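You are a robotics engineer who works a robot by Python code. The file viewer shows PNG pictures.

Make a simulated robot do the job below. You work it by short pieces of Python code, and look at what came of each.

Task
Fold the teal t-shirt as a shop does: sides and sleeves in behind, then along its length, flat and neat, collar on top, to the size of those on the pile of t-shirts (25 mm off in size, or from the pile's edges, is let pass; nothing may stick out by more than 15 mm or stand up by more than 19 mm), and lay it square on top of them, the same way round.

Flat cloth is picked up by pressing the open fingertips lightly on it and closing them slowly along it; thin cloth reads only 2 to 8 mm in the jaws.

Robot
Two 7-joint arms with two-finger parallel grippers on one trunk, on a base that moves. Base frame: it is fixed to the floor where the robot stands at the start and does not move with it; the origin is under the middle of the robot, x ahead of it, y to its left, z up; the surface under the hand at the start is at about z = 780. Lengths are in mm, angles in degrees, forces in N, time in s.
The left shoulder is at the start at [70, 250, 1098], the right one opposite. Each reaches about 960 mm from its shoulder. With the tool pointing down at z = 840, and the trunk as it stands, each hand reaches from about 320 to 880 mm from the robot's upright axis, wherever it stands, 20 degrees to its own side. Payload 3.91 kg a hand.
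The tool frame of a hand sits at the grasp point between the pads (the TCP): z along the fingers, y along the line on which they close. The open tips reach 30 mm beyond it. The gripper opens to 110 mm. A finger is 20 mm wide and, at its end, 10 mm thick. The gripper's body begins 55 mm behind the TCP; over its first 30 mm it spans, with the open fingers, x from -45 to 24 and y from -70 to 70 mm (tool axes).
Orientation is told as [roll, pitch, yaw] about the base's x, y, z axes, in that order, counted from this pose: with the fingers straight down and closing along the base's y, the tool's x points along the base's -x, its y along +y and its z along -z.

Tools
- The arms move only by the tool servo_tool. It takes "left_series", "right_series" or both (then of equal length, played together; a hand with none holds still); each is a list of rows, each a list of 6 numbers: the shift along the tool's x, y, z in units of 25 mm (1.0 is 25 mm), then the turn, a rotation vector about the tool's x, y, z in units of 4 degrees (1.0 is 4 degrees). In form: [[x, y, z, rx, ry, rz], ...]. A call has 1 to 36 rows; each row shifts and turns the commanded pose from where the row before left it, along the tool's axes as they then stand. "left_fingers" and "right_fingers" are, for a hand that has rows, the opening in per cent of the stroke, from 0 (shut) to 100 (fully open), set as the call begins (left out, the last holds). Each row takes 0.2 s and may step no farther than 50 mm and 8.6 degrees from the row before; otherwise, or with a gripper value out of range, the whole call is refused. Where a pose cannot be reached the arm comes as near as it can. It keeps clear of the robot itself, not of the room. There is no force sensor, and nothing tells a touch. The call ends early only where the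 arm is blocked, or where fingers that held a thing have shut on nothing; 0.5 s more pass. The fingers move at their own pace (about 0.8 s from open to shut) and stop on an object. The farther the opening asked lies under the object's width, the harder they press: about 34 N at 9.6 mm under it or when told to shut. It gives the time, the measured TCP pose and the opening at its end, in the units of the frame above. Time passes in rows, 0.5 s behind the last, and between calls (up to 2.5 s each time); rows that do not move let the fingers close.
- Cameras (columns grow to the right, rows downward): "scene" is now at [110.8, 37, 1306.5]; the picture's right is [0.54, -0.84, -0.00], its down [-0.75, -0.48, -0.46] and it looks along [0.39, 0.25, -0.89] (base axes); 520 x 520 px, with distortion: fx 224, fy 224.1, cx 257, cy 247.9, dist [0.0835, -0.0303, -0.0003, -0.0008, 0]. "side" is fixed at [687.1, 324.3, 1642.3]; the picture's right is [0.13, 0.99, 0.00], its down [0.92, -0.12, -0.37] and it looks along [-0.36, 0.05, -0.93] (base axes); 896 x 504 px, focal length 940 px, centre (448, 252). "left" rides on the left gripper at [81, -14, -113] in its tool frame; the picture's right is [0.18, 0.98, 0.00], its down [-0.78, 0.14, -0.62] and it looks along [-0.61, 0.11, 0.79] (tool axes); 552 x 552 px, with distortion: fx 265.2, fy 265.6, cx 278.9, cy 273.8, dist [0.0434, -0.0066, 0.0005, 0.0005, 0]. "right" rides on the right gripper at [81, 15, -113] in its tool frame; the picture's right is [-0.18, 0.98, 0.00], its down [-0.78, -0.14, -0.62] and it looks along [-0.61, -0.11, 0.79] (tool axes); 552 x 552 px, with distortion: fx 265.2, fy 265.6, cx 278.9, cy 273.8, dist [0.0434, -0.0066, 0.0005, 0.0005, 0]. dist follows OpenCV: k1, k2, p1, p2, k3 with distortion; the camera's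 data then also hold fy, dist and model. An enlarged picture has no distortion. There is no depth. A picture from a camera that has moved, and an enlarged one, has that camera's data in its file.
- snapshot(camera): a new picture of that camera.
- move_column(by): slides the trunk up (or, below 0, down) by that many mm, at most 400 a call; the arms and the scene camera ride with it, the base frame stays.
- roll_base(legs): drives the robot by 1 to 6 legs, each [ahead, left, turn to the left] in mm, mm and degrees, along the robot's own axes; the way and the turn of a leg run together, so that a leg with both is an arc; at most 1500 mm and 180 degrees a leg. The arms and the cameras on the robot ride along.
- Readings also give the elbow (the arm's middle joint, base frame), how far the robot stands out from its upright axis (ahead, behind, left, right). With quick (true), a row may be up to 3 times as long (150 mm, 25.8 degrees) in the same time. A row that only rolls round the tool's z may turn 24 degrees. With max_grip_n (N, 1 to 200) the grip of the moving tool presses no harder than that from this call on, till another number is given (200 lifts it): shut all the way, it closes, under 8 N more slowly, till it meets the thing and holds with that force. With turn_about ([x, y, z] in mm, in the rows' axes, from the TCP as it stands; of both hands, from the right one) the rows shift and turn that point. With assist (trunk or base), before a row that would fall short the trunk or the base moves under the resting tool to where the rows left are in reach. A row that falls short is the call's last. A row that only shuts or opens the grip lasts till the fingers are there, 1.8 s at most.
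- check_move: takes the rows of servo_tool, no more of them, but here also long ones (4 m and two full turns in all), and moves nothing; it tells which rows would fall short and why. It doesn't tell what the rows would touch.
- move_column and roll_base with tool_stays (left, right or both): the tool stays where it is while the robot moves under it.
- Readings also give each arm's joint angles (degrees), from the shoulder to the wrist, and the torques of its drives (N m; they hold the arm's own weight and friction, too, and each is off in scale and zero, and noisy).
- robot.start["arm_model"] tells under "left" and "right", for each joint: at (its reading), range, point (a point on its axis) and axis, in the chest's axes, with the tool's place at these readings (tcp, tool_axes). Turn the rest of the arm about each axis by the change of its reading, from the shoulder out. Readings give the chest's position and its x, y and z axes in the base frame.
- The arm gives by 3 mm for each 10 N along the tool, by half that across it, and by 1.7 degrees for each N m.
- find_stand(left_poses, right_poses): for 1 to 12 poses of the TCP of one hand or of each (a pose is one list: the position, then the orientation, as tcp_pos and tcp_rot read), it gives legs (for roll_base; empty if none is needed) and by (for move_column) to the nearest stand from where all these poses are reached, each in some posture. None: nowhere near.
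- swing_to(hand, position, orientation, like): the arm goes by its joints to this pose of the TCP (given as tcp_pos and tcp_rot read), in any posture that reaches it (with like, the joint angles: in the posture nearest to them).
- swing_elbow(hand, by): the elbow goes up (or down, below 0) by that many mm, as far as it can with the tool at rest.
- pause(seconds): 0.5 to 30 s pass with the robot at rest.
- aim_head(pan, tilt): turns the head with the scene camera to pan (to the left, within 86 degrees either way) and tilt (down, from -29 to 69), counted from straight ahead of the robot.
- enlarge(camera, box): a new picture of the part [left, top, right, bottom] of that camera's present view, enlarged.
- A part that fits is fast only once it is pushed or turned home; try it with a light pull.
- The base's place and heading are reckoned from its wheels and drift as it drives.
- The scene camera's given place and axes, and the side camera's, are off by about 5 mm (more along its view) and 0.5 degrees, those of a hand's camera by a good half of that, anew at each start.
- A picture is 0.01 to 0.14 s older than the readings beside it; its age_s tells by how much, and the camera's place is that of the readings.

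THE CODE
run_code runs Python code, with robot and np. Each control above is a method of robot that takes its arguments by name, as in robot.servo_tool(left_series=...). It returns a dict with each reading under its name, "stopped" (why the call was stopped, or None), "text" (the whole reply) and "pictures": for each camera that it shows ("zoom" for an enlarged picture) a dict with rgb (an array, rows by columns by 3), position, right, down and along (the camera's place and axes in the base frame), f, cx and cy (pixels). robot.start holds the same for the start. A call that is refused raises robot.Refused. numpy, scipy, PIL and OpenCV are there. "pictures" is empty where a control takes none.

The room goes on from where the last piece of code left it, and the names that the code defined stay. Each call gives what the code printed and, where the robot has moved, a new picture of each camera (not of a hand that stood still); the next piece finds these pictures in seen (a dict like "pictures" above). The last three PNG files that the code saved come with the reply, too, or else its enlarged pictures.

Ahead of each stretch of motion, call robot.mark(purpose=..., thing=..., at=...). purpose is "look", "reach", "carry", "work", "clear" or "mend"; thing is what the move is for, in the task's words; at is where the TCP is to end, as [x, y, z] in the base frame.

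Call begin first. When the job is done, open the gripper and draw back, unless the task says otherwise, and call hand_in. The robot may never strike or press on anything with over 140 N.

Request:
begin()

```text
The code runs in /workdir/runs/start0.
t: 0.0
left_tcp_pos: [416.6, 552.4, 1092.8]
left_tcp_rot: [-0.4, 0.0, -0.5]
left_grip_width: 110.2
left_joint angles: [130.8, -11.3, 102.3, 106.6, 52.1, 77.8, 93.1]
left_joint torques: [16.42, -1.1, -4.05, -5.18, 0.02, -0.17, -0.07]
left_elbow: [373.0, 190.0, 1353.8]
right_tcp_pos: [571.5, 88.0, 1085.7]
right_tcp_rot: [-0.2, 0.3, -0.4]
right_grip_width: 110.2
right_joint angles: [108.2, 4.3, -87.6, 77.1, -73.0, 97.7, -105.3]
right_joint torques: [29.43, 2.63, 4.44, -4.5, -0.05, 0.32, -0.11]
right_elbow: [449.9, -259.8, 1223.9]
trunk travel left (down, up): [-533.0, 407.0]
robot x, y, heading: [-1.1, -3.2, 0.2]
stands out: [620.0, 290.0, 630.0, 320.0]
chest position: [4.5, 1.0, 1097.9]
chest axes: [[1.0, -0.0001, -0.0041], [0.0001, 1.0, -0.001], [0.0041, 0.001, 1.0]]
head pan, tilt: [32.7, 62.1]
at 0 s; pictures: scene, right, left, side
```

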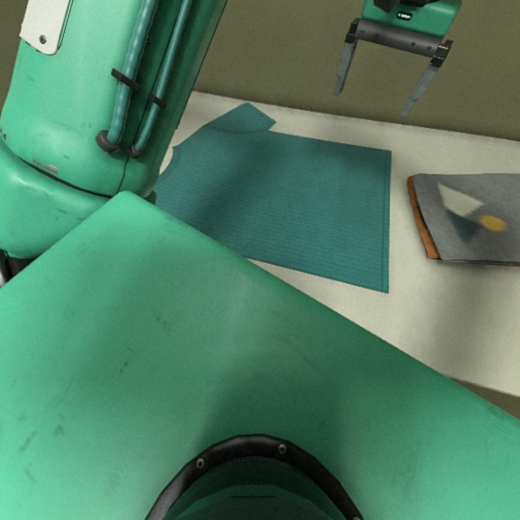

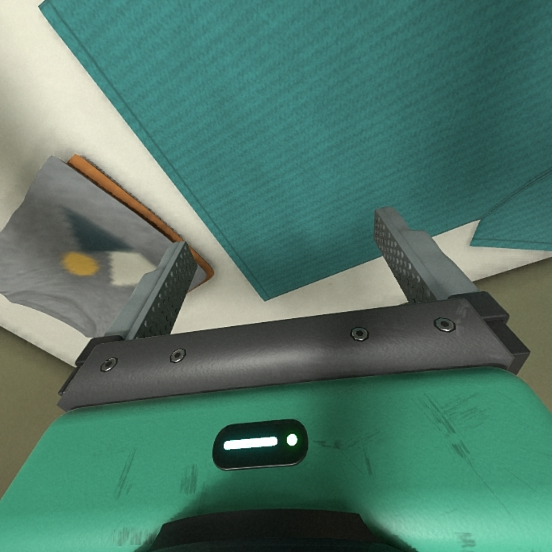

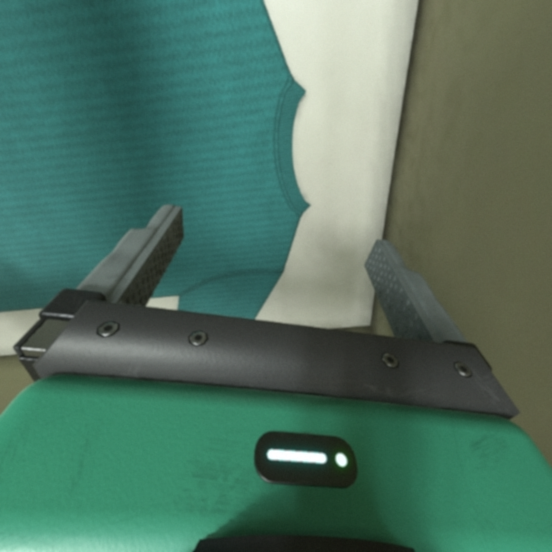

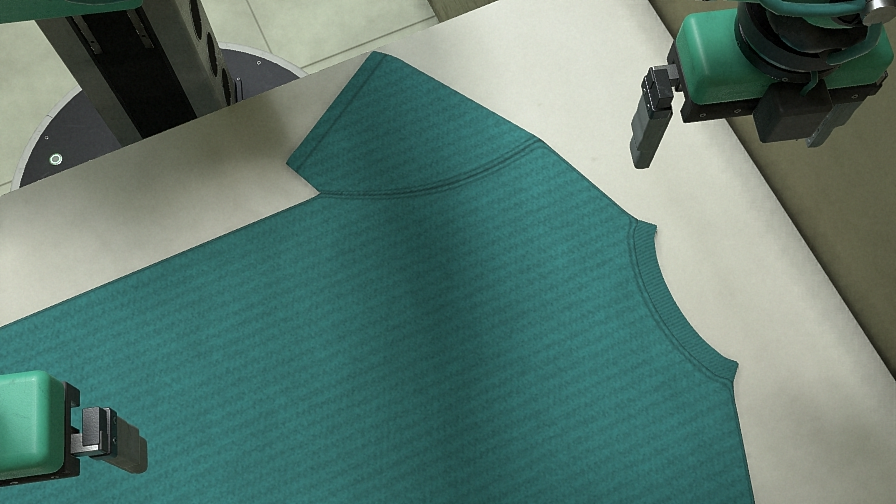

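```python
import numpy as np, cv2, json
from PIL import Image
s=robot.start
for k,v in s.items():
    if k=='pictures':
        for c,p in v.items():
            print(c,{kk:(vv if kk!='rgb' else vv.shape) for kk,vv in p.items()})
    else: print(k,v)
```

```text
stopped None
text t: 0.0
left_tcp_pos: [416.6, 552.4, 1092.8]
left_tcp_rot: [-0.4, 0.0, -0.5]
left_grip_width: 110.2
left_joint angles: [130.8, -11.3, 102.3, 106.6, 52.1, 77.8, 93.1]
left_joint torques: [16.42, -1.1, -4.05, -5.18, 0.02, -0.17, -0.07]
left_elbow: [373.0, 190.0, 1353.8]
right_tcp_pos: [571.5, 88.0, 1085.7]
right_tcp_rot: [-0.2, 0.3, -0.4]
right_grip_width: 110.2
right_joint angles: [108.2, 4.3, -87.6, 77.1, -73.0, 97.7, -105.3]
right_joint torques: [29.43, 2.63, 4.44, -4.5, -0.05, 0.32, -0.11]
right_elbow: [449.9, -259.8, 1223.9]
trunk travel left (down, up): [-533.0, 407.0]
robot x, y, heading: [-1.1, -3.2, 0.2]
stands out: [620.0, 290.0, 630.0, 320.0]
chest position: [4.5, 1.0, 1097.9]
chest axes: [[1.0, -0.0001, -0.0041], [0.0001, 1.0, -0.001], [0.0041, 0.001, 1.0]]
head pan, tilt: [32.7, 62.1]
t 0.0
left_tcp_pos [416.6, 552.4, 1092.8]
left_tcp_rot [-0.4, 0.0, -0.5]
left_grip_width 110.2
left_joint angles [130.8, -11.3, 102.3, 106.6, 52.1, 77.8, 93.1]
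left_joint torques [16.42, -1.1, -4.05, -5.18, 0.02, -0.17, -0.07]
left_elbow [373.0, 190.0, 1353.8]
right_tcp_pos [571.5, 88.0, 1085.7]
right_tcp_rot [-0.2, 0.3, -0.4]
right_grip_width 110.2
right_joint angles [108.2, 4.3, -87.6, 77.1, -73.0, 97.7, -105.3]
right_joint torques [29.43, 2.63, 4.44, -4.5, -0.05, 0.32, -0.11]
right_elbow [449.9, -259.8, 1223.9]
trunk travel left (down, up) [-533.0, 407.0]
robot x, y, heading [-1.1, -3.2, 0.2]
stands out [620.0, 290.0, 630.0, 320.0]
chest position [4.5, 1.0, 1097.9]
chest axes [[1.0, -0.0001, -0.0041], [0.0001, 1.0, -0.001], [0.0041, 0.001, 1.0]]
head pan, tilt [32.7, 62.1]
scene {'position': array([ 110.8,   37. , 1306.5]), 'right': array([ 0.5402, -0.8415, -0.0013]), 'down': array([-0.7454, -0.4777, -0.4649]), 'along': array([ 0.3906,  0.2521, -0.8854]), 'f': 224.0, 'cx': 257.0, 'cy': 247.9, 'fy': 224.1, 'dist': array([ 0.0835, -0.0303, -0.0003, -0.0008,  0.    ]), 'model': 'radial', 'age_s': 0.02, 'rgb': (520, 520, 3)}
right {'position': array([ 491.7,  103.4, 1198.3]), 'right': array([ 0.1823,  0.9832, -0.0046]), 'down': array([ 0.7783, -0.1415,  0.6118]), 'along': array([ 0.6009, -0.1151, -0.791 ]), 'f': 265.2, 'cx': 278.9, 'cy': 273.8, 'fy': 265.6, 'dist': array([ 0.0434, -0.0066,  0.0005,  0.0005,  0.    ]), 'model': 'radial', 'age_s': 0.032, 'rgb': (552, 552, 3)}
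left {'position': array([ 335.7,  539.2, 1205. ]), 'right': array([-0.1727,  0.985 , -0.0073]), 'down': array([0.7761, 0.1407, 0.6148]), 'along': array([ 0.6065,  0.1004, -0.7887]), 'f': 265.2, 'cx': 278.9, 'cy': 273.8, 'fy': 265.6, 'dist': array([ 0.0434, -0.0066,  0.0005,  0.0005,  0.    ]), 'model': 'radial', 'age_s': 0.044, 'rgb': (552, 552, 3)}
side {'position': array([ 687.1,  324.3, 1642.3]), 'right': array([0.1326, 0.9912, 0.    ]), 'down': array([ 0.9225, -0.1234, -0.3657]), 'along': array([-0.3625,  0.0485, -0.9307]), 'f': 940.5, 'cx': 448.0, 'cy': 252.0, 'age_s': 0.029, 'rgb': (504, 896, 3)}
arm_model {'left': {'at': [130.77, -11.35, 102.33, 106.58, 52.09, 77.79, 93.08], 'range': [[-66.0, 170.0], [-23.0, 147.0], [-147.0, 147.0], [2.0, 144.0], [-164.0, 164.0], [-115.0, 115.0], [-172.0, 172.0]], 'point': [[65.5, 173.3, 0.8], [65.5, 248.9, 0.9], [154.3, 225.2, 78.0], [367.2, 189.1, 257.4], [390.4, 306.1, 243.9], [406.0, 551.3, 189.6], [406.5, 551.0, 134.6]], 'axis': [[0.0, -1.0, -0.001], [-0.6561, -0.0008, 0.7547], [-0.7399, 0.1974, -0.6431], [-0.6092, 0.2086, 0.7651], [-0.0622, -0.9744, 0.2161], [-0.9981, 0.0618, -0.0085], [-0.0082, 0.0054, 1.0]], 'slides': [False, False, False, False, False, False, False], 'tcp': [407.6, 550.3, -0.4], 'tool_axes': [[-0.9999, 0.0081, -0.0083], [0.0081, 1.0, -0.0053], [0.0082, -0.0054, -1.0]]}, 'right': {'at': [108.21, 4.28, -87.6, 77.06, -72.97, 97.7, -105.33], 'range': [[-66.0, 170.0], [-23.0, 147.0], [-147.0, 147.0], [2.0, 144.0], [-164.0, 164.0], [-115.0, 115.0], [-172.0, 172.0]], 'point': [[65.5, -175.5, 0.4], [65.5, -251.1, 0.3], [179.1, -260.1, 38.2], [445.1, -261.1, 127.8], [495.0, -154.1, 149.4], [562.4, 86.0, 183.0], [562.5, 85.9, 128.0]], 'axis': [[0.0, -1.0, -0.001], [0.3164, 0.001, -0.9486], [0.946, -0.0749, 0.3154],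 [-0.3191, -0.0426, 0.9468], [0.2678, 0.9542, 0.1332], [-0.9627, 0.2706, -0.0029], [0.0026, -0.0016, -1.0]], 'slides': [False, False, False, False, False, False, False], 'tcp': [562.8, 85.7, -7.0], 'tool_axes': [[-1.0, 0.0065, -0.0026], [0.0065, 1.0, -0.0016], [0.0026, -0.0016, -1.0]]}}
at 0 s; pictures: none, as the robot has not moved
```

```python
def proj(p,P):
    P=np.asarray(P,float); d=P-p['position']
    x=d@p['right']; y=d@p['down']; z=d@p['along']
    x=x/z; y=y/z
    if 'dist' in p and p.get('dist') is not None:
        k1,k2,p1,p2,k3=p['dist']; r2=x*x+y*y
        rad=1+k1*r2+k2*r2*r2+k3*r2**3
        xd=x*rad+2*p1*x*y+p2*(r2+2*x*x); yd=y*rad+p1*(r2+2*y*y)+2*p2*x*y
        bad=(r2>3.0)|(z<=0)
        x=np.where(bad,-99,xd); y=np.where(bad,-99,yd)
    else:
        x=np.where(z<=0,-99,x)
    return np.stack([p['f']*x+p['cx'], p.get('fy',p['f'])*y+p['cy']],-1)
def ray(p,u,v):
    x=(u-p['cx'])/p['f']; y=(v-p['cy'])/p.get('fy',p['f'])
    if 'dist' in p and p.get('dist') is not None:
        K=np.eye(3); q=cv2.undistortPointsIter(np.array([[[x,y]]],float),K,np.array(p['dist'],float),None,None,(3,100,1e-9))[0,0]
        x,y=q
    d=x*p['right']+y*p['down']+p['along']
    return d/np.linalg.norm(d)
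def bp(p,u,v,z=780):
    d=ray(p,u,v); t=(z-p['position'][2])/d[2]
    return p['position']+t*d
def tri(obs):
    A=np.zeros((3,3));b=np.zeros(3)
    for p,u,v in obs:
        d=ray(p,u,v);M=np.eye(3)-np.outer(d,d);A+=M;b+=M@p['position']
    X=np.linalg.solve(A,b)
    return X,[float(np.linalg.norm(np.cross(X-p['position'],ray(p,u,v)))) for p,u,v in obs]
def ortho(p,xr=(100,1100),yr=(-600,900),z=780,s=1.0,grid=100):
    # picture: up=+x, left=+y
    xs=np.arange(xr[1],xr[0],-1/s); ys=np.arange(yr[1],yr[0],-1/s)
    X,Y=np.meshgrid(xs,ys,indexing='ij')
    uv=proj(p,np.stack([X,Y,np.full_like(X,z)],-1)).astype(np.float32)
    im=cv2.remap(np.ascontiguousarray(p['rgb']),uv[...,0],uv[...,1],cv2.INTER_CUBIC)
    if grid:
        ov=im.copy()
        for x in range(int(np.ceil(xr[0]/grid)*grid),int(xr[1]),grid):
            r=int((xr[1]-x)*s); cv2.line(ov,(0,r),(im.shape[1],r),(255,255,0),1); cv2.putText(im,str(x),(2,r-2),0,0.45,(255,0,0),1);cv2.putText(ov,str(x),(2,r-2),0,0.45,(255,0,0),1)
        for y in range(int(np.ceil(yr[0]/grid)*grid),int(yr[1]),grid):
            c=int((yr[1]-y)*s); cv2.line(ov,(c,0),(c,im.shape[0]),(255,255,0),1); cv2.putText(im,str(y),(c+2,12),0,0.45,(255,0,0),1);cv2.putText(ov,str(y),(c+2,12),0,0.45,(255,0,0),1)
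        im=cv2.addWeighted(im,0.7,ov,0.3,0)
    return im
def save(im,n): Image.fromarray(im).save(n)
P0=robot.start['pictures']
save(ortho(P0['scene'],s=0.8),'o_scene.png')
save(ortho(P0['right'],s=0.8),'o_right.png')
a=ortho(P0['side'],s=0.8); b=ortho(P0['left'],s=0.8)
save(np.vstack([a,b]),'o_side.png')
```

```text
at 0 s; pictures: o_scene.png, o_right.png, o_side.png
```

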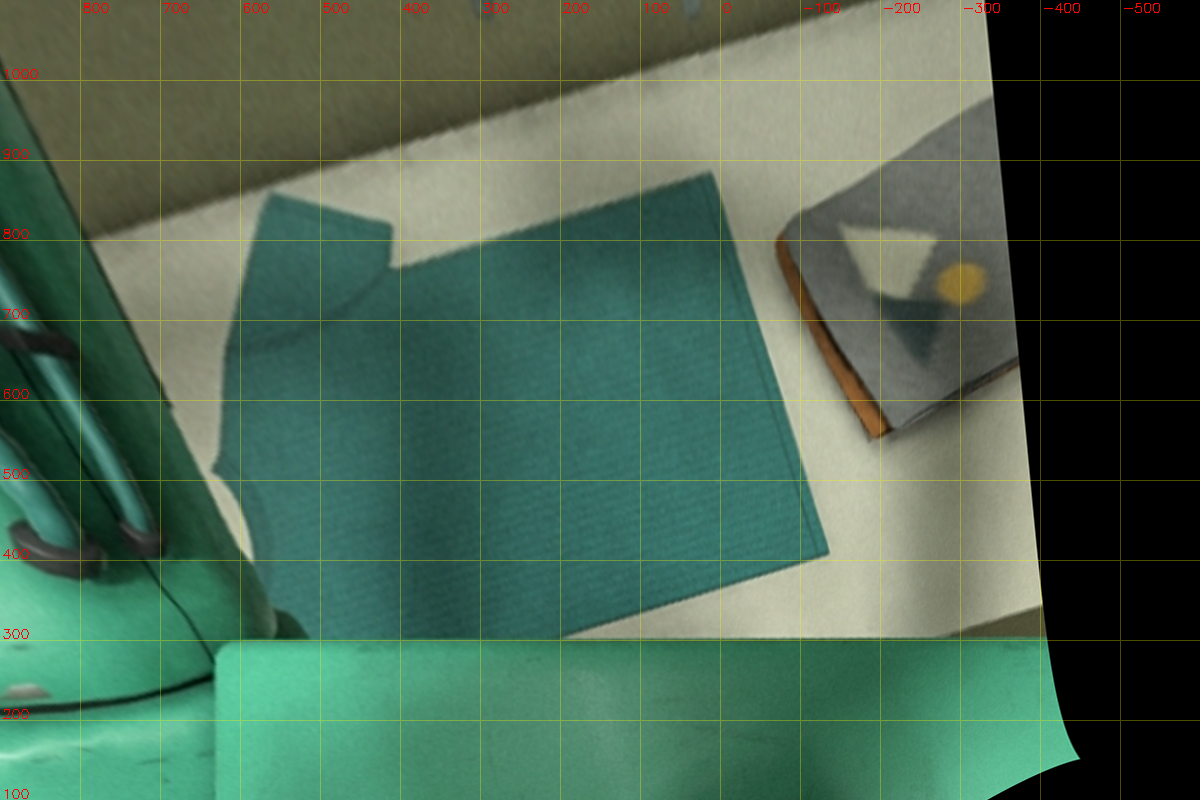

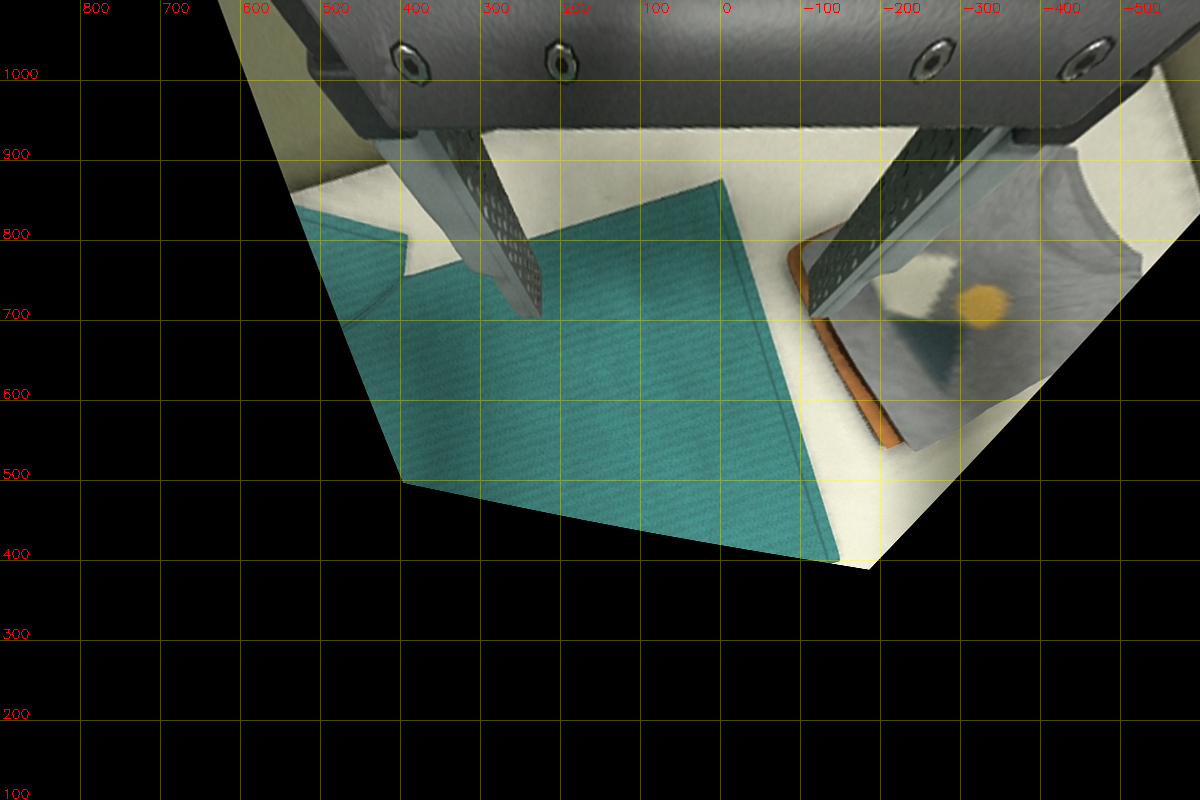

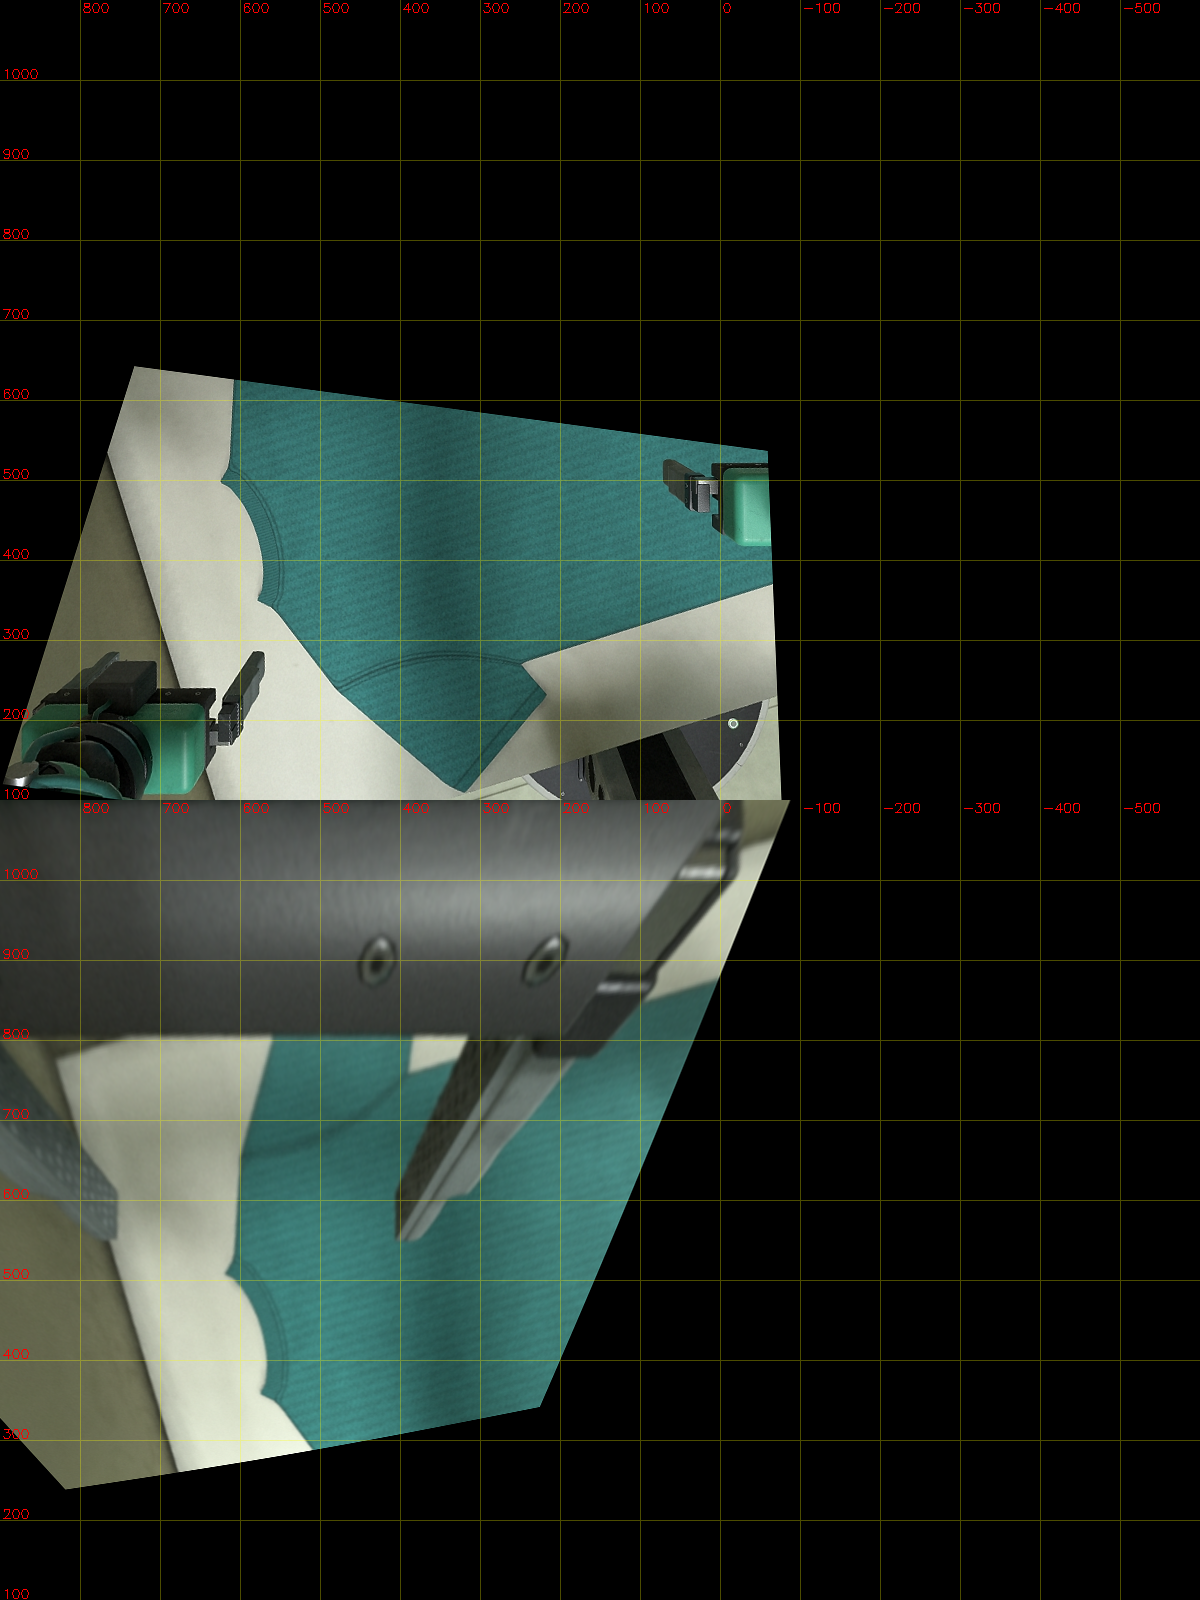

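```python
r1=robot.enlarge(camera='side',box=[560,180,840,420])
r2=robot.enlarge(camera='right',box=[0,130,230,360])
r3=robot.enlarge(camera='scene',box=[380,140,520,280])
for r in (r1,r2,r3):
    p=r['pictures']['zoom']; print({k:(v if k!='rgb' else v.shape) for k,v in p.items()})
```

```text
{'position': array([ 687.1,  324.3, 1642.3]), 'right': array([0.1326, 0.9912, 0.    ]), 'down': array([ 0.9225, -0.1234, -0.3657]), 'along': array([-0.3625,  0.0485, -0.9307]), 'f': 1975.0, 'cx': -44.8, 'cy': 151.2, 'age_s': 0.029, 'rgb': (504, 896, 3)}
{'position': array([ 491.7,  103.4, 1198.3]), 'right': array([ 0.1823,  0.9832, -0.0046]), 'down': array([ 0.7783, -0.1415,  0.6118]), 'along': array([ 0.6009, -0.1151, -0.791 ]), 'f': 643.8, 'cx': 657.6, 'cy': 344.3, 'age_s': 0.032, 'rgb': (552, 552, 3)}
{'position': array([ 110.8,   37. , 1306.5]), 'right': array([ 0.5402, -0.8415, -0.0013]), 'down': array([-0.7454, -0.4777, -0.4649]), 'along': array([ 0.3906,  0.2521, -0.8854]), 'f': 858.2, 'cx': -446.0, 'cy': 399.5, 'age_s': 0.02, 'rgb': (520, 520, 3)}
at 0 s; pictures: 002_zoom.png, 003_zoom.png, 004_zoom.png
```

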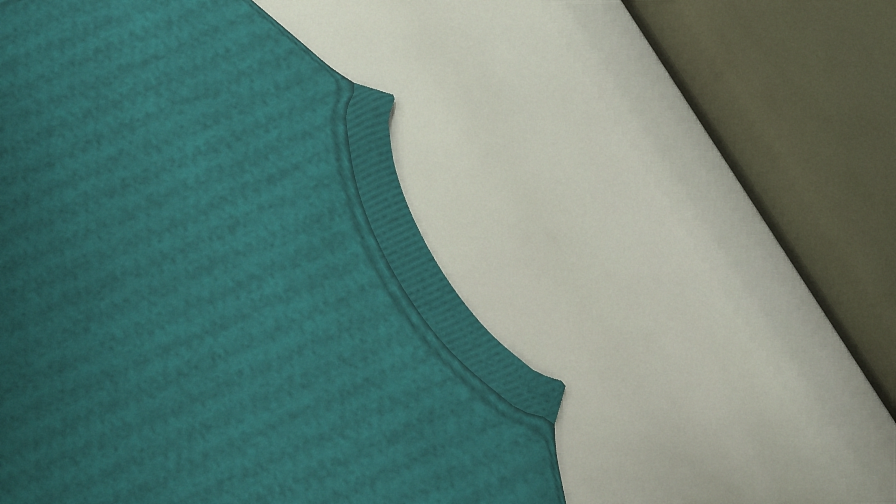

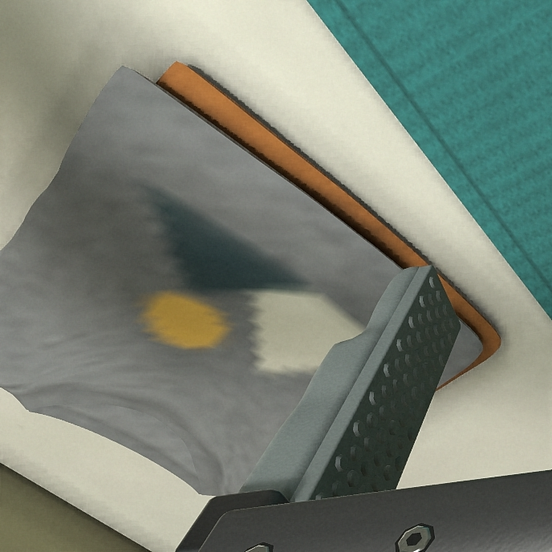

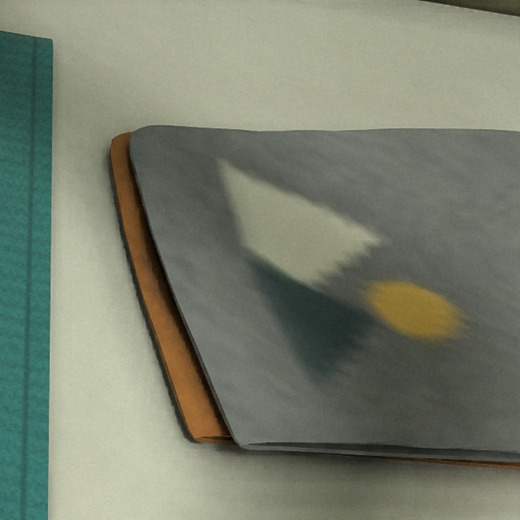

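```python
robot.mark(purpose='look',thing='pile of t-shirts',at=[571.5,88.0,1085.7])
r=robot.aim_head(pan=-3,tilt=47)
print(r['text'])
P1=r['pictures']; print(P1.keys())
```

```text
t: 1.4
left_tcp_pos: [416.8, 552.3, 1092.9]
left_tcp_rot: [-0.5, 0.0, -0.5]
left_grip_width: 110.2
left_joint angles: [130.7, -11.3, 102.3, 106.5, 52.1, 77.9, 93.1]
left_joint torques: [16.09, -0.63, -4.28, -5.07, 0.06, -0.23, -0.06]
left_elbow: [373.0, 189.9, 1353.0]
right_tcp_pos: [571.7, 87.8, 1085.8]
right_tcp_rot: [-0.3, 0.4, -0.4]
right_grip_width: 110.2
right_joint angles: [108.2, 4.3, -87.6, 77.0, -72.9, 97.8, -105.4]
right_joint torques: [29.54, 2.48, 4.32, -4.43, -0.06, 0.31, -0.12]
right_elbow: [449.9, -259.8, 1223.9]
trunk travel left (down, up): [-533.0, 407.0]
robot x, y, heading: [-1.1, -3.2, 0.2]
stands out: [620.0, 290.0, 630.0, 320.0]
chest position: [4.5, 1.0, 1097.9]
chest axes: [[1.0, -0.0001, -0.0041], [0.0001, 1.0, -0.001], [0.0041, 0.001, 1.0]]
head pan, tilt: [-3.1, 47.0]
dict_keys([])
at 1 s; pictures: scene, side
```

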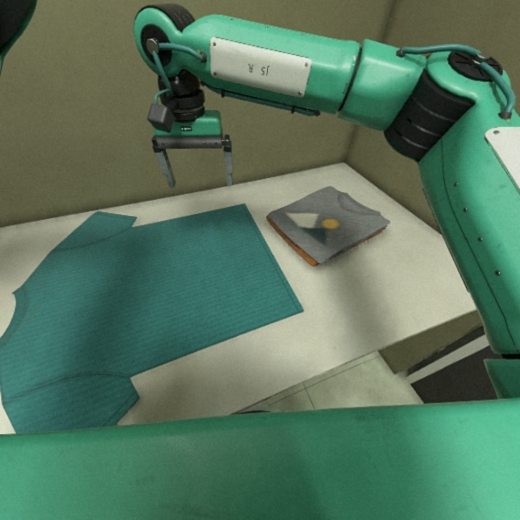

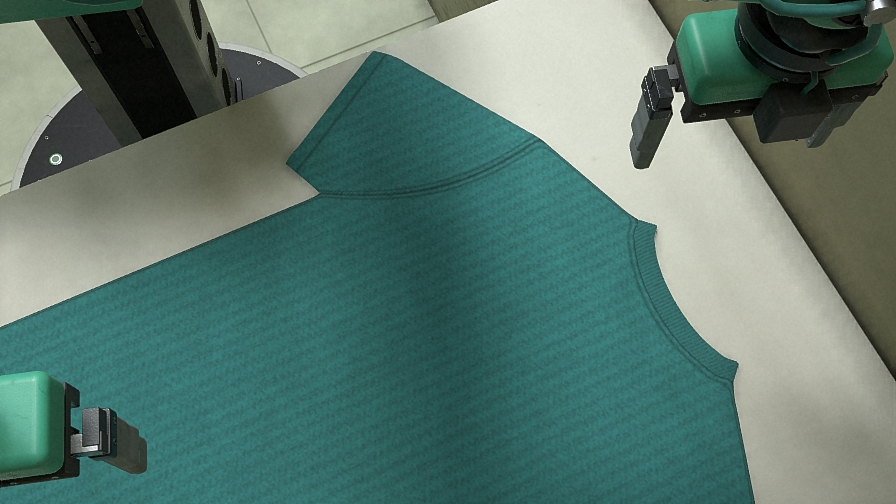

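```python
S1=seen['scene']
zs=robot.enlarge(camera='scene',box=[255,165,400,285])['pictures']['zoom']
zr=robot.enlarge(camera='right',box=[0,130,230,360])['pictures']['zoom']
save(zs['rgb'],'zs.png'); save(zr['rgb'],'zr.png')
save(ortho(S1,xr=(50,1250),yr=(-700,900),s=0.75),'o_scene.png')
```

```text
at 1 s; pictures: zs.png, zr.png, o_scene.png
```

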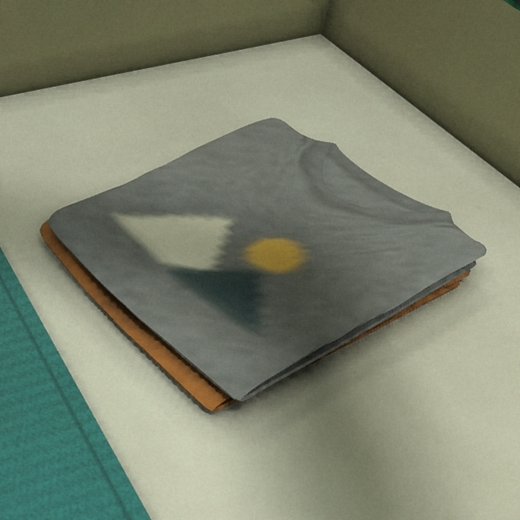

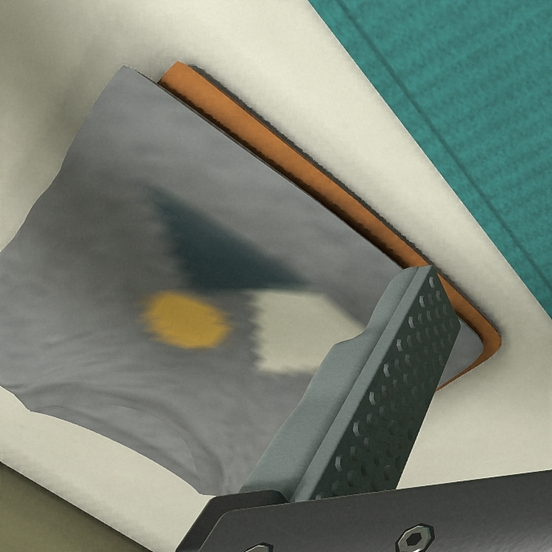

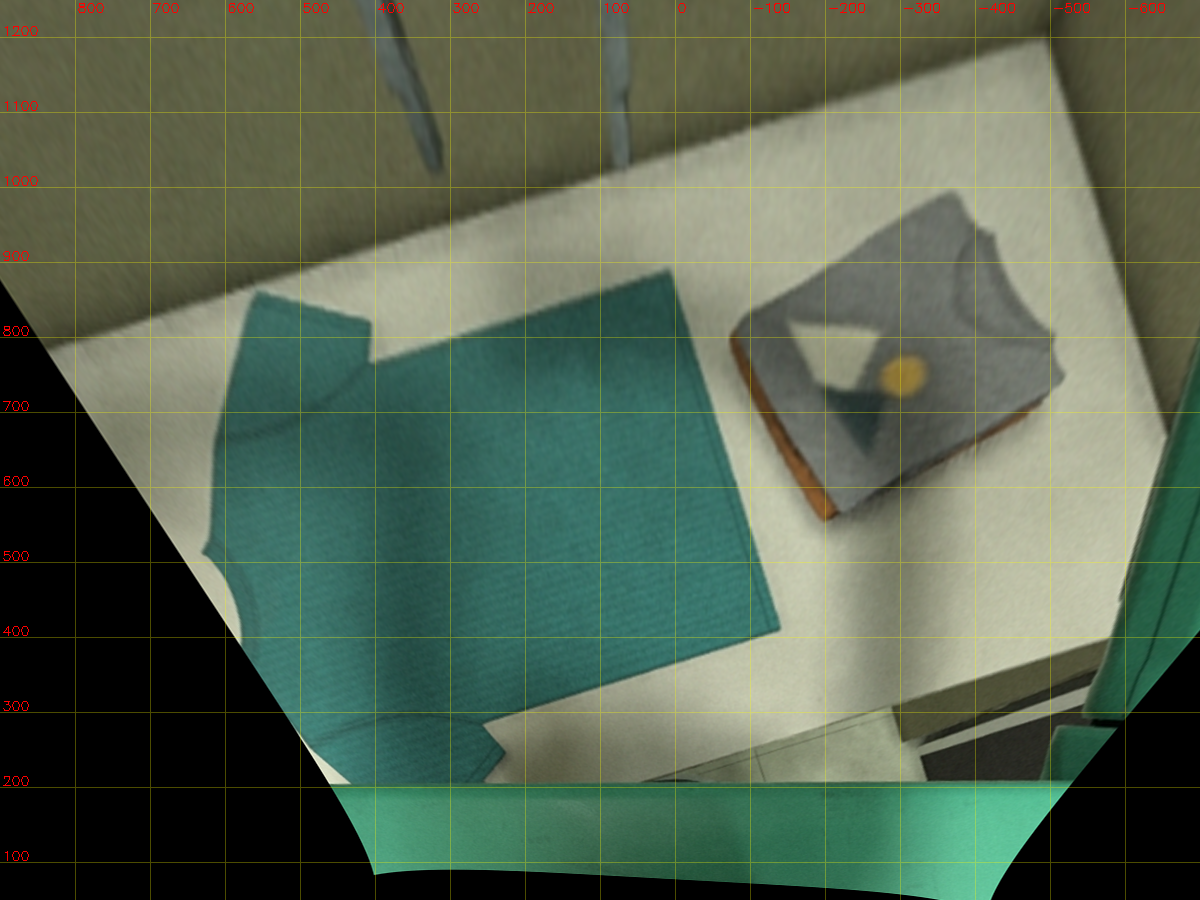

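```python
def teal_mask(rgb):
    f=cv2.GaussianBlur(rgb.astype(np.float32),(0,0),0.8)
    R,G,B=f[...,0],f[...,1],f[...,2]
    return ((B-R)/(R+G+B+1)>0.07)&((G-B)/(G+B+1)<0.11)
def zoom(cam,box): return robot.enlarge(camera=cam,box=[int(b) for b in box])['pictures']['zoom']
def zat(cam,pic,P,half=40):
    u,v=proj(pic,np.array(P,float)); H,W=pic['rgb'].shape[:2]
    l=min(max(u-half,0),W-2*half); t=min(max(v-half,0),H-2*half)
    return zoom(cam,[l,t,l+2*half,t+2*half])
pts0=dict(hemF=(878,-2),hemN=(402,-145),pitF=(757,394),slvF2=(810,392),slvF1=(850,555),colF=(503,621),colN=(354,576),pitN=(272,248),slvN2=(232,218),slvN1=(110,322))
cur={'scene':S1,'side':seen['side'],'left':robot.snapshot(camera='left')['pictures']['left'],'right':robot.snapshot(camera='right')['pictures']['right']}
vis={'scene':['hemF','hemN','pitF','slvF2','slvF1','colF','pitN','slvN2'],'side':['colF','colN','pitN','slvN2','slvN1'],'left':['pitF','colF','colN'],'right':['hemF','hemN','pitF','slvF2']}
Z={};tiles=[]
for c,ns in vis.items():
    for n in ns:
        P=(*pts0[n],782)
        z=zat(c,cur[c],P,30 if c!='side' else 45); Z[c,n]=z
        uv=proj(z,np.array(P,float)); 
        h=100; im=np.pad(z['rgb'],((300,300),(300,300),(0,0)))
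        u0,v0=int(uv[0])-h,int(uv[1])-h; Z[c,n]['off']=(u0,v0)
        t=im[v0+300:v0+300+2*h,u0+300:u0+300+2*h].copy()
        for k in range(0,200,20):
            cv2.line(t,(k,0),(k,5),(255,0,0),1);cv2.line(t,(0,k),(5,k),(255,0,0),1)
        cv2.putText(t,c+' '+n,(8,195),0,0.45,(255,0,0),1)
        tiles.append(t)
im=np.vstack([np.hstack(tiles[i:i+5]) for i in range(0,20,5)])
save(im,'tiles.png')
```

```text
at 1 s; pictures: tiles.png
```

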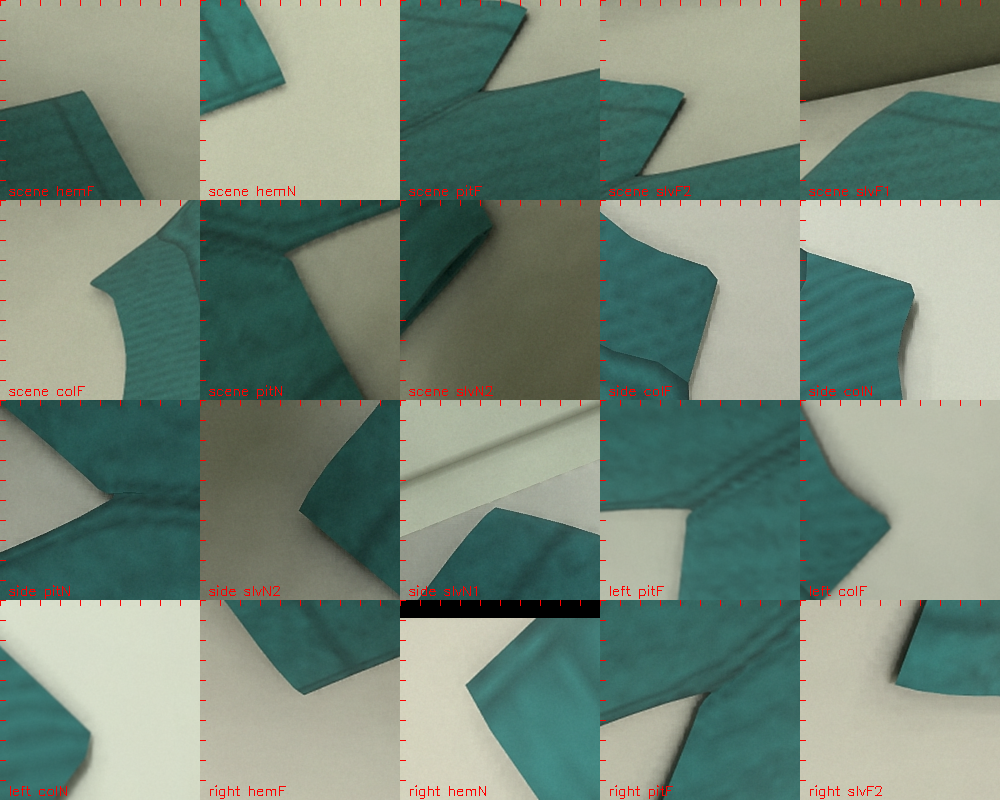

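```python
from scipy.optimize import least_squares
from scipy.spatial.transform import Rotation as Rot
pk={('scene','hemF'):(84,91),('scene','hemN'):(85,82),('scene','pitF'):(83,91),('scene','slvF2'):(84,94),('scene','slvF1'):(112,92),('scene','colF'):(91,83),('scene','pitN'):(87,55),('scene','slvN2'):(92,28),
('side','colF'):(114,75),('side','colN'):(113,88),('side','pitN'):(112,96),('side','slvN2'):(100,110),('side','slvN1'):(96,108),('left','pitF'):(92,110),('left','colF'):(90,125),('left','colN'):(90,135),('right','hemF'):(103,94),('right','hemN'):(67,85),('right','pitF'):(108,93),('right','slvF2'):(96,84)}
obs=[]
for (c,n),(u,v) in pk.items():
    z=Z[c,n]; obs.append((c,n,z,u+z['off'][0],v+z['off'][1],0.8))
pile={'sun':((275,256),(186,320)),'gNL':((241,400),(123,66)),'oNL':((214,409),(178,62)),'pcolN':((451,213),(31,411)),'triT':((262,337),(140,180)),'oFL':((40,232),(501,340))}
for n,(a,b) in pile.items():
    sg={'sun':1.0,'gNL':1.5,'oNL':2,'pcolN':2,'triT':4,'oFL':4}[n]
    obs.append(('scene',n,zs,*a,sg)); obs.append(('right',n,zr,*b,sg))
cams=['scene','side','left','right']; names=list(pts0)+list(pile)
def corr(p,d):
    # d: shift (camera axes, mm) and turn (camera axes, deg)
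    M=np.stack([p['right'],p['down'],p['along']],1); q=dict(p)
    q['position']=p['position']+M@d[:3]; M2=M@Rot.from_rotvec(np.radians(d[3:6])).as_matrix()
    q['right'],q['down'],q['along']=M2.T; return q
x0=np.r_[np.zeros(24),780,np.concatenate([[*pts0[n],783] if n in pts0 else tri([(zs,*pile[n][0]),(zr,*pile[n][1])])[0] for n in names])]
def res(x):
    out=[]
    for i,c in enumerate(cams):
        k=1 if i<2 else 0.7
        out+=list(x[6*i:6*i+3]/(np.array([4,4,7])*k))+list(x[6*i+3:6*i+6]/(0.4*k))
    out.append((x[24]-780)/4)
    X=x[25:].reshape(-1,3)
    for n,P in zip(names,X):
        if n in pts0: out.append((P[2]-x[24]-3)/1.5)
    for c,n,z,u,v,sg in obs:
        q=corr(z,x[6*cams.index(c):][:6]); P=X[names.index(n)]
        e=(proj(q,P)-[u,v])*np.linalg.norm(P-q['position'])/z['f']
        out+=list(e/sg)
    return np.array(out)
sol=least_squares(res,x0); x=sol.x
np.set_printoptions(precision=1,suppress=True,linewidth=150)
print(sol.cost, 'table',x[24])
CC={c:x[6*i:6*i+6].copy() for i,c in enumerate(cams)}
for c in cams: print(c,np.round(CC[c],2).tolist())
PT={n:P for n,P in zip(names,x[25:].reshape(-1,3))}
for n in names: print(n,PT[n])
```

```text
4.231205368205662 table 782.4795982890657
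scene [2.46, 0.54, -2.41, -0.2, 0.13, 0.14]
side [-0.34, 1.62, 3.31, -0.21, 0.04, 0.15]
left [0.95, -0.68, 2.3, 0.0, 0.08, -0.09]
right [0.53, 0.41, -0.91, -0.11, 0.16, 0.1]
hemF [875.7   1.  785.2]
hemN [ 402.  -143.9  785.8]
pitF [755.7 395.8 785.6]
slvF2 [806.3 392.1 785.5]
slvF1 [847.4 543.4 785.5]
colF [505.4 620.7 785.7]
colN [358.7 576.2 784.9]
pitN [278.3 250.7 785. ]
slvN2 [242.2 219.6 786.5]
slvN1 [121.1 321.5 785.5]
sun [ 700.  -288.5  814.9]
gNL [ 534.1 -215.   812.7]
oNL [ 540.5 -197.9  793.2]
pcolN [ 769.2 -491.6  801.8]
triT [ 596.2 -247.4  817.3]
oFL [775.  -76.1 791.8]
at 1 s; pictures: none, as the robot has not moved
```

```python
def C(cam,p): return corr(p,CC[cam])
hm=(PT['hemF']+PT['hemN'])/2; cm=(PT['colF']+PT['colN'])/2
a=(cm-hm)[:2]; Ls=np.linalg.norm(a); a/=Ls; b=np.array([a[1],-a[0]])
O=hm[:2]; print('axis',np.degrees(np.arctan2(b[1],b[0])),Ls,O)
def sb(P): d=np.asarray(P)[...,:2]-O; return np.stack([d@a,d@b],-1)   # (s along shirt from hem, t across: + far)
def W(s,t,z=785): return np.r_[O+s*a+t*b,z]
for n in names: print(n,sb(PT[n]))
def orthoF(p,O_,a_,b_,sr,tr,z,k=1.0,grid=50):
    # picture: up=+t, left=+s
    ts=np.arange(tr[1],tr[0],-1/k); ss=np.arange(sr[1],sr[0],-1/k)
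    T,S=np.meshgrid(ts,ss,indexing='ij')
    XY=O_+S[...,None]*a_+T[...,None]*b_
    uv=proj(p,np.concatenate([XY,np.full(S.shape+(1,),float(z))],-1)).astype(np.float32)
    im=cv2.remap(np.ascontiguousarray(p['rgb']),uv[...,0],uv[...,1],cv2.INTER_CUBIC)
    if grid:
        ov=im.copy()
        for t in range(int(np.ceil(tr[0]/grid)*grid),int(tr[1]),grid):
            r=int(round((tr[1]-t)*k)); cv2.line(ov,(0,r),(im.shape[1],r),(255,255,0),1)
        for s_ in range(int(np.ceil(sr[0]/grid)*grid),int(sr[1]),grid):
            c=int(round((sr[1]-s_)*k)); cv2.line(ov,(c,0),(c,im.shape[0]),(255,255,0),1)
        im=cv2.addWeighted(im,0.8,ov,0.2,0)
        for t in range(int(np.ceil(tr[0]/grid)*grid),int(tr[1]),grid): cv2.putText(im,str(t),(2,int((tr[1]-t)*k)-2),0,0.4,(255,0,0),1)
        for s_ in range(int(np.ceil(sr[0]/grid)*grid),int(sr[1]),grid): cv2.putText(im,str(s_),(int((sr[1]-s_)*k)+2,12),0,0.4,(255,0,0),1)
    return im
save(orthoF(C('scene',S1),O,a,b,(-650,900),(-450,450),785,0.8,100),'o1.png')
th=np.radians(30); pb=np.array([np.cos(th),np.sin(th)]); pa=np.array([-pb[1],pb[0]]); PO=np.array([730.,-280.])
save(np.hstack([orthoF(C('scene',zs),PO,pa,pb,(-220,220),(-190,190),811,1.6,20),orthoF(C('right',zr),PO,pa,pb,(-220,220),(-190,190),811,1.6,20)]),'o2.png')
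```

```text
axis 17.15374137459295 701.0793211948012 [638.8 -71.5]
hemF [ -0.7 247.7]
hemN [   0.7 -247.7]
pitF [412.  249.5]
slvF2 [393.5 296.7]
slvF1 [526.  380.7]
colF [700.7  76.6]
colN [701.5 -76.6]
pitN [ 414.1 -249.4]
slvN2 [ 395.1 -293.1]
slvN1 [ 528.2 -378.8]
sun [-225.4   -5.6]
gNL [-106.3 -142.4]
oNL [ -91.8 -131.3]
pcolN [-439.9    0.6]
triT [-155.6  -92.7]
oFL [-44.6 128.8]
at 1 s; pictures: o1.png, o2.png
```

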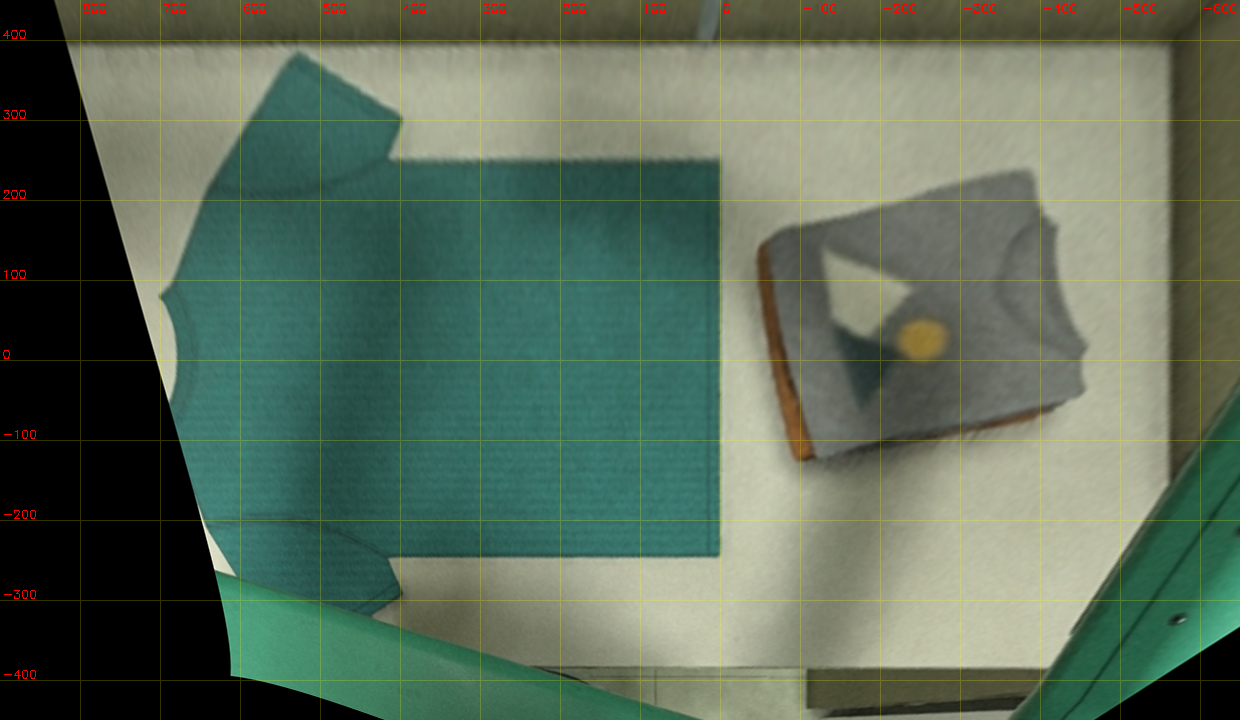

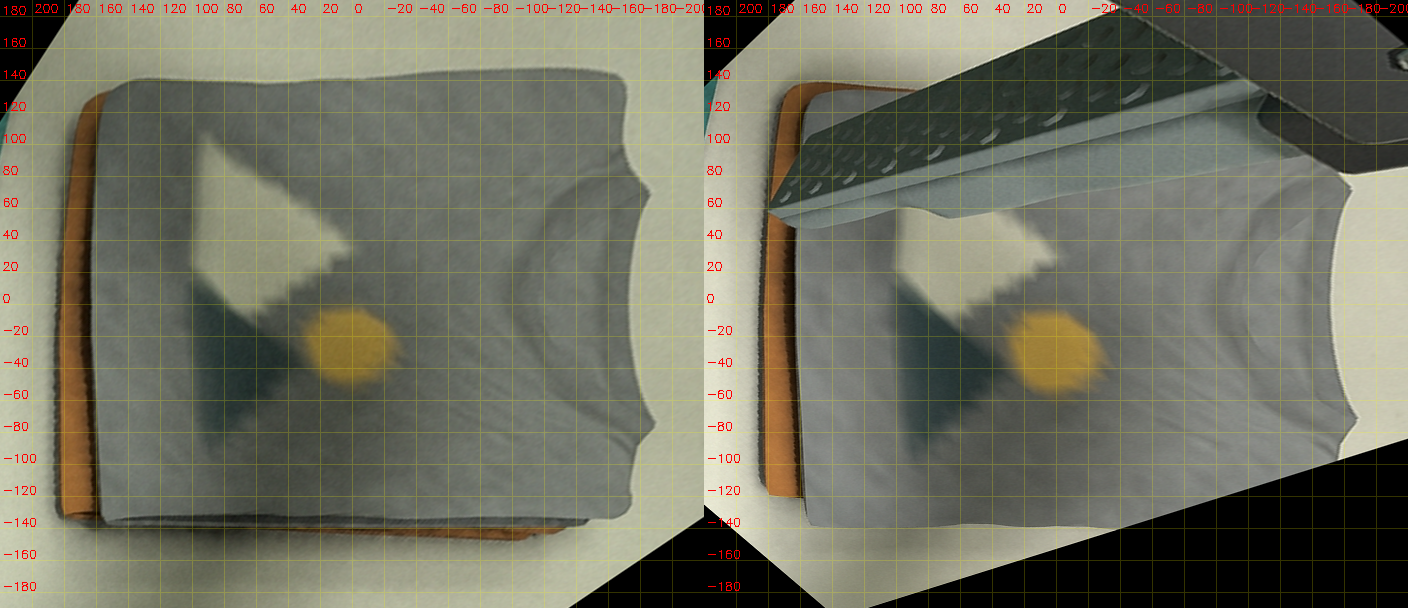

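```python
R0=np.diag([-1.,1,-1])
def RM(rpy): return Rot.from_euler('xyz',rpy,degrees=True).as_matrix()@R0
def RPY(R): return Rot.from_matrix(R@R0).as_euler('xyz',degrees=True)
YAW=float(np.degrees(np.arctan2(b[1],b[0])))
last=r
def meas(h,rr=None):
    rr=rr or last; return np.array(rr[h+'_tcp_pos'],float),RM(rr[h+'_tcp_rot'])
def rows_of(start,poses):
    p,R=start; out=[]
    for q,Q in poses:
        out.append(np.r_[R.T@(q-p)/25,np.degrees(Rot.from_matrix(R.T@Q).as_rotvec())/4].tolist()); p,R=q,Q
    return out
def slerp(R1,R2,f): return R1@Rot.from_rotvec(f*Rot.from_matrix(R1.T@R2).as_rotvec()).as_matrix()
def ease(n): 
    f=np.arange(1,n+1)/n; return 0.5*f+0.5*(3*f*f-2*f**3)
def line(A,B,n,e=True): 
    return [(A[0]+f*(B[0]-A[0]),slerp(A[1],B[1],f)) for f in (ease(n) if e else np.arange(1,n+1)/n)]
def edge_pose(E,R):
    # TCP pose such that the lowest edge of the finger tips is at E
    sx=-np.sign(R[2,0])*min(1,abs(R[2,0])/0.05)
    return (np.asarray(E,float)-R@np.array([10*sx,0,30.]),R)
def edge_of(pose):
    p,R=pose; sx=-np.sign(R[2,0])*min(1,abs(R[2,0])/0.05); return p+R@np.array([10*sx,0,30.])
for tilt in (15,20,25,30):
    R=RM([0,-tilt,YAW])
    L=edge_pose(W(513,348,782),R); Rr=edge_pose(W(32,228,782),R)
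    c=robot.check_move(left_series=rows_of(meas('left'),line(meas('left'),L,16)),right_series=rows_of(meas('right'),line(meas('right'),Rr,16)))
    print(tilt,L[0],Rr[0],c['text'])
```

```text
15 [821.8 521.9 813.6] [849.1  26.9 813.6] right hand would fall short: row 15, 16 (row 15: joint 7 at its end (1 is at the shoulder); short by 6.0 mm and 0.0 degrees; no clear posture reaches the last pose from here; it does with the base 100.0 mm ahead and 0.0 to the left; it does with the tool turned by [9.0, -29.0, 0.0] degrees about the base axes; with assist the robot looks for a place from which the rows are in reach)
20 [819.2 521.1 813.6] [846.4  26.1 813.6] every row is in reach
25 [816.6 520.3 813.4] [843.8  25.3 813.4] every row is in reach
30 [814.  519.5 813. ] [841.2  24.5 813. ] every row is in reach
at 1 s; pictures: scene, side
```

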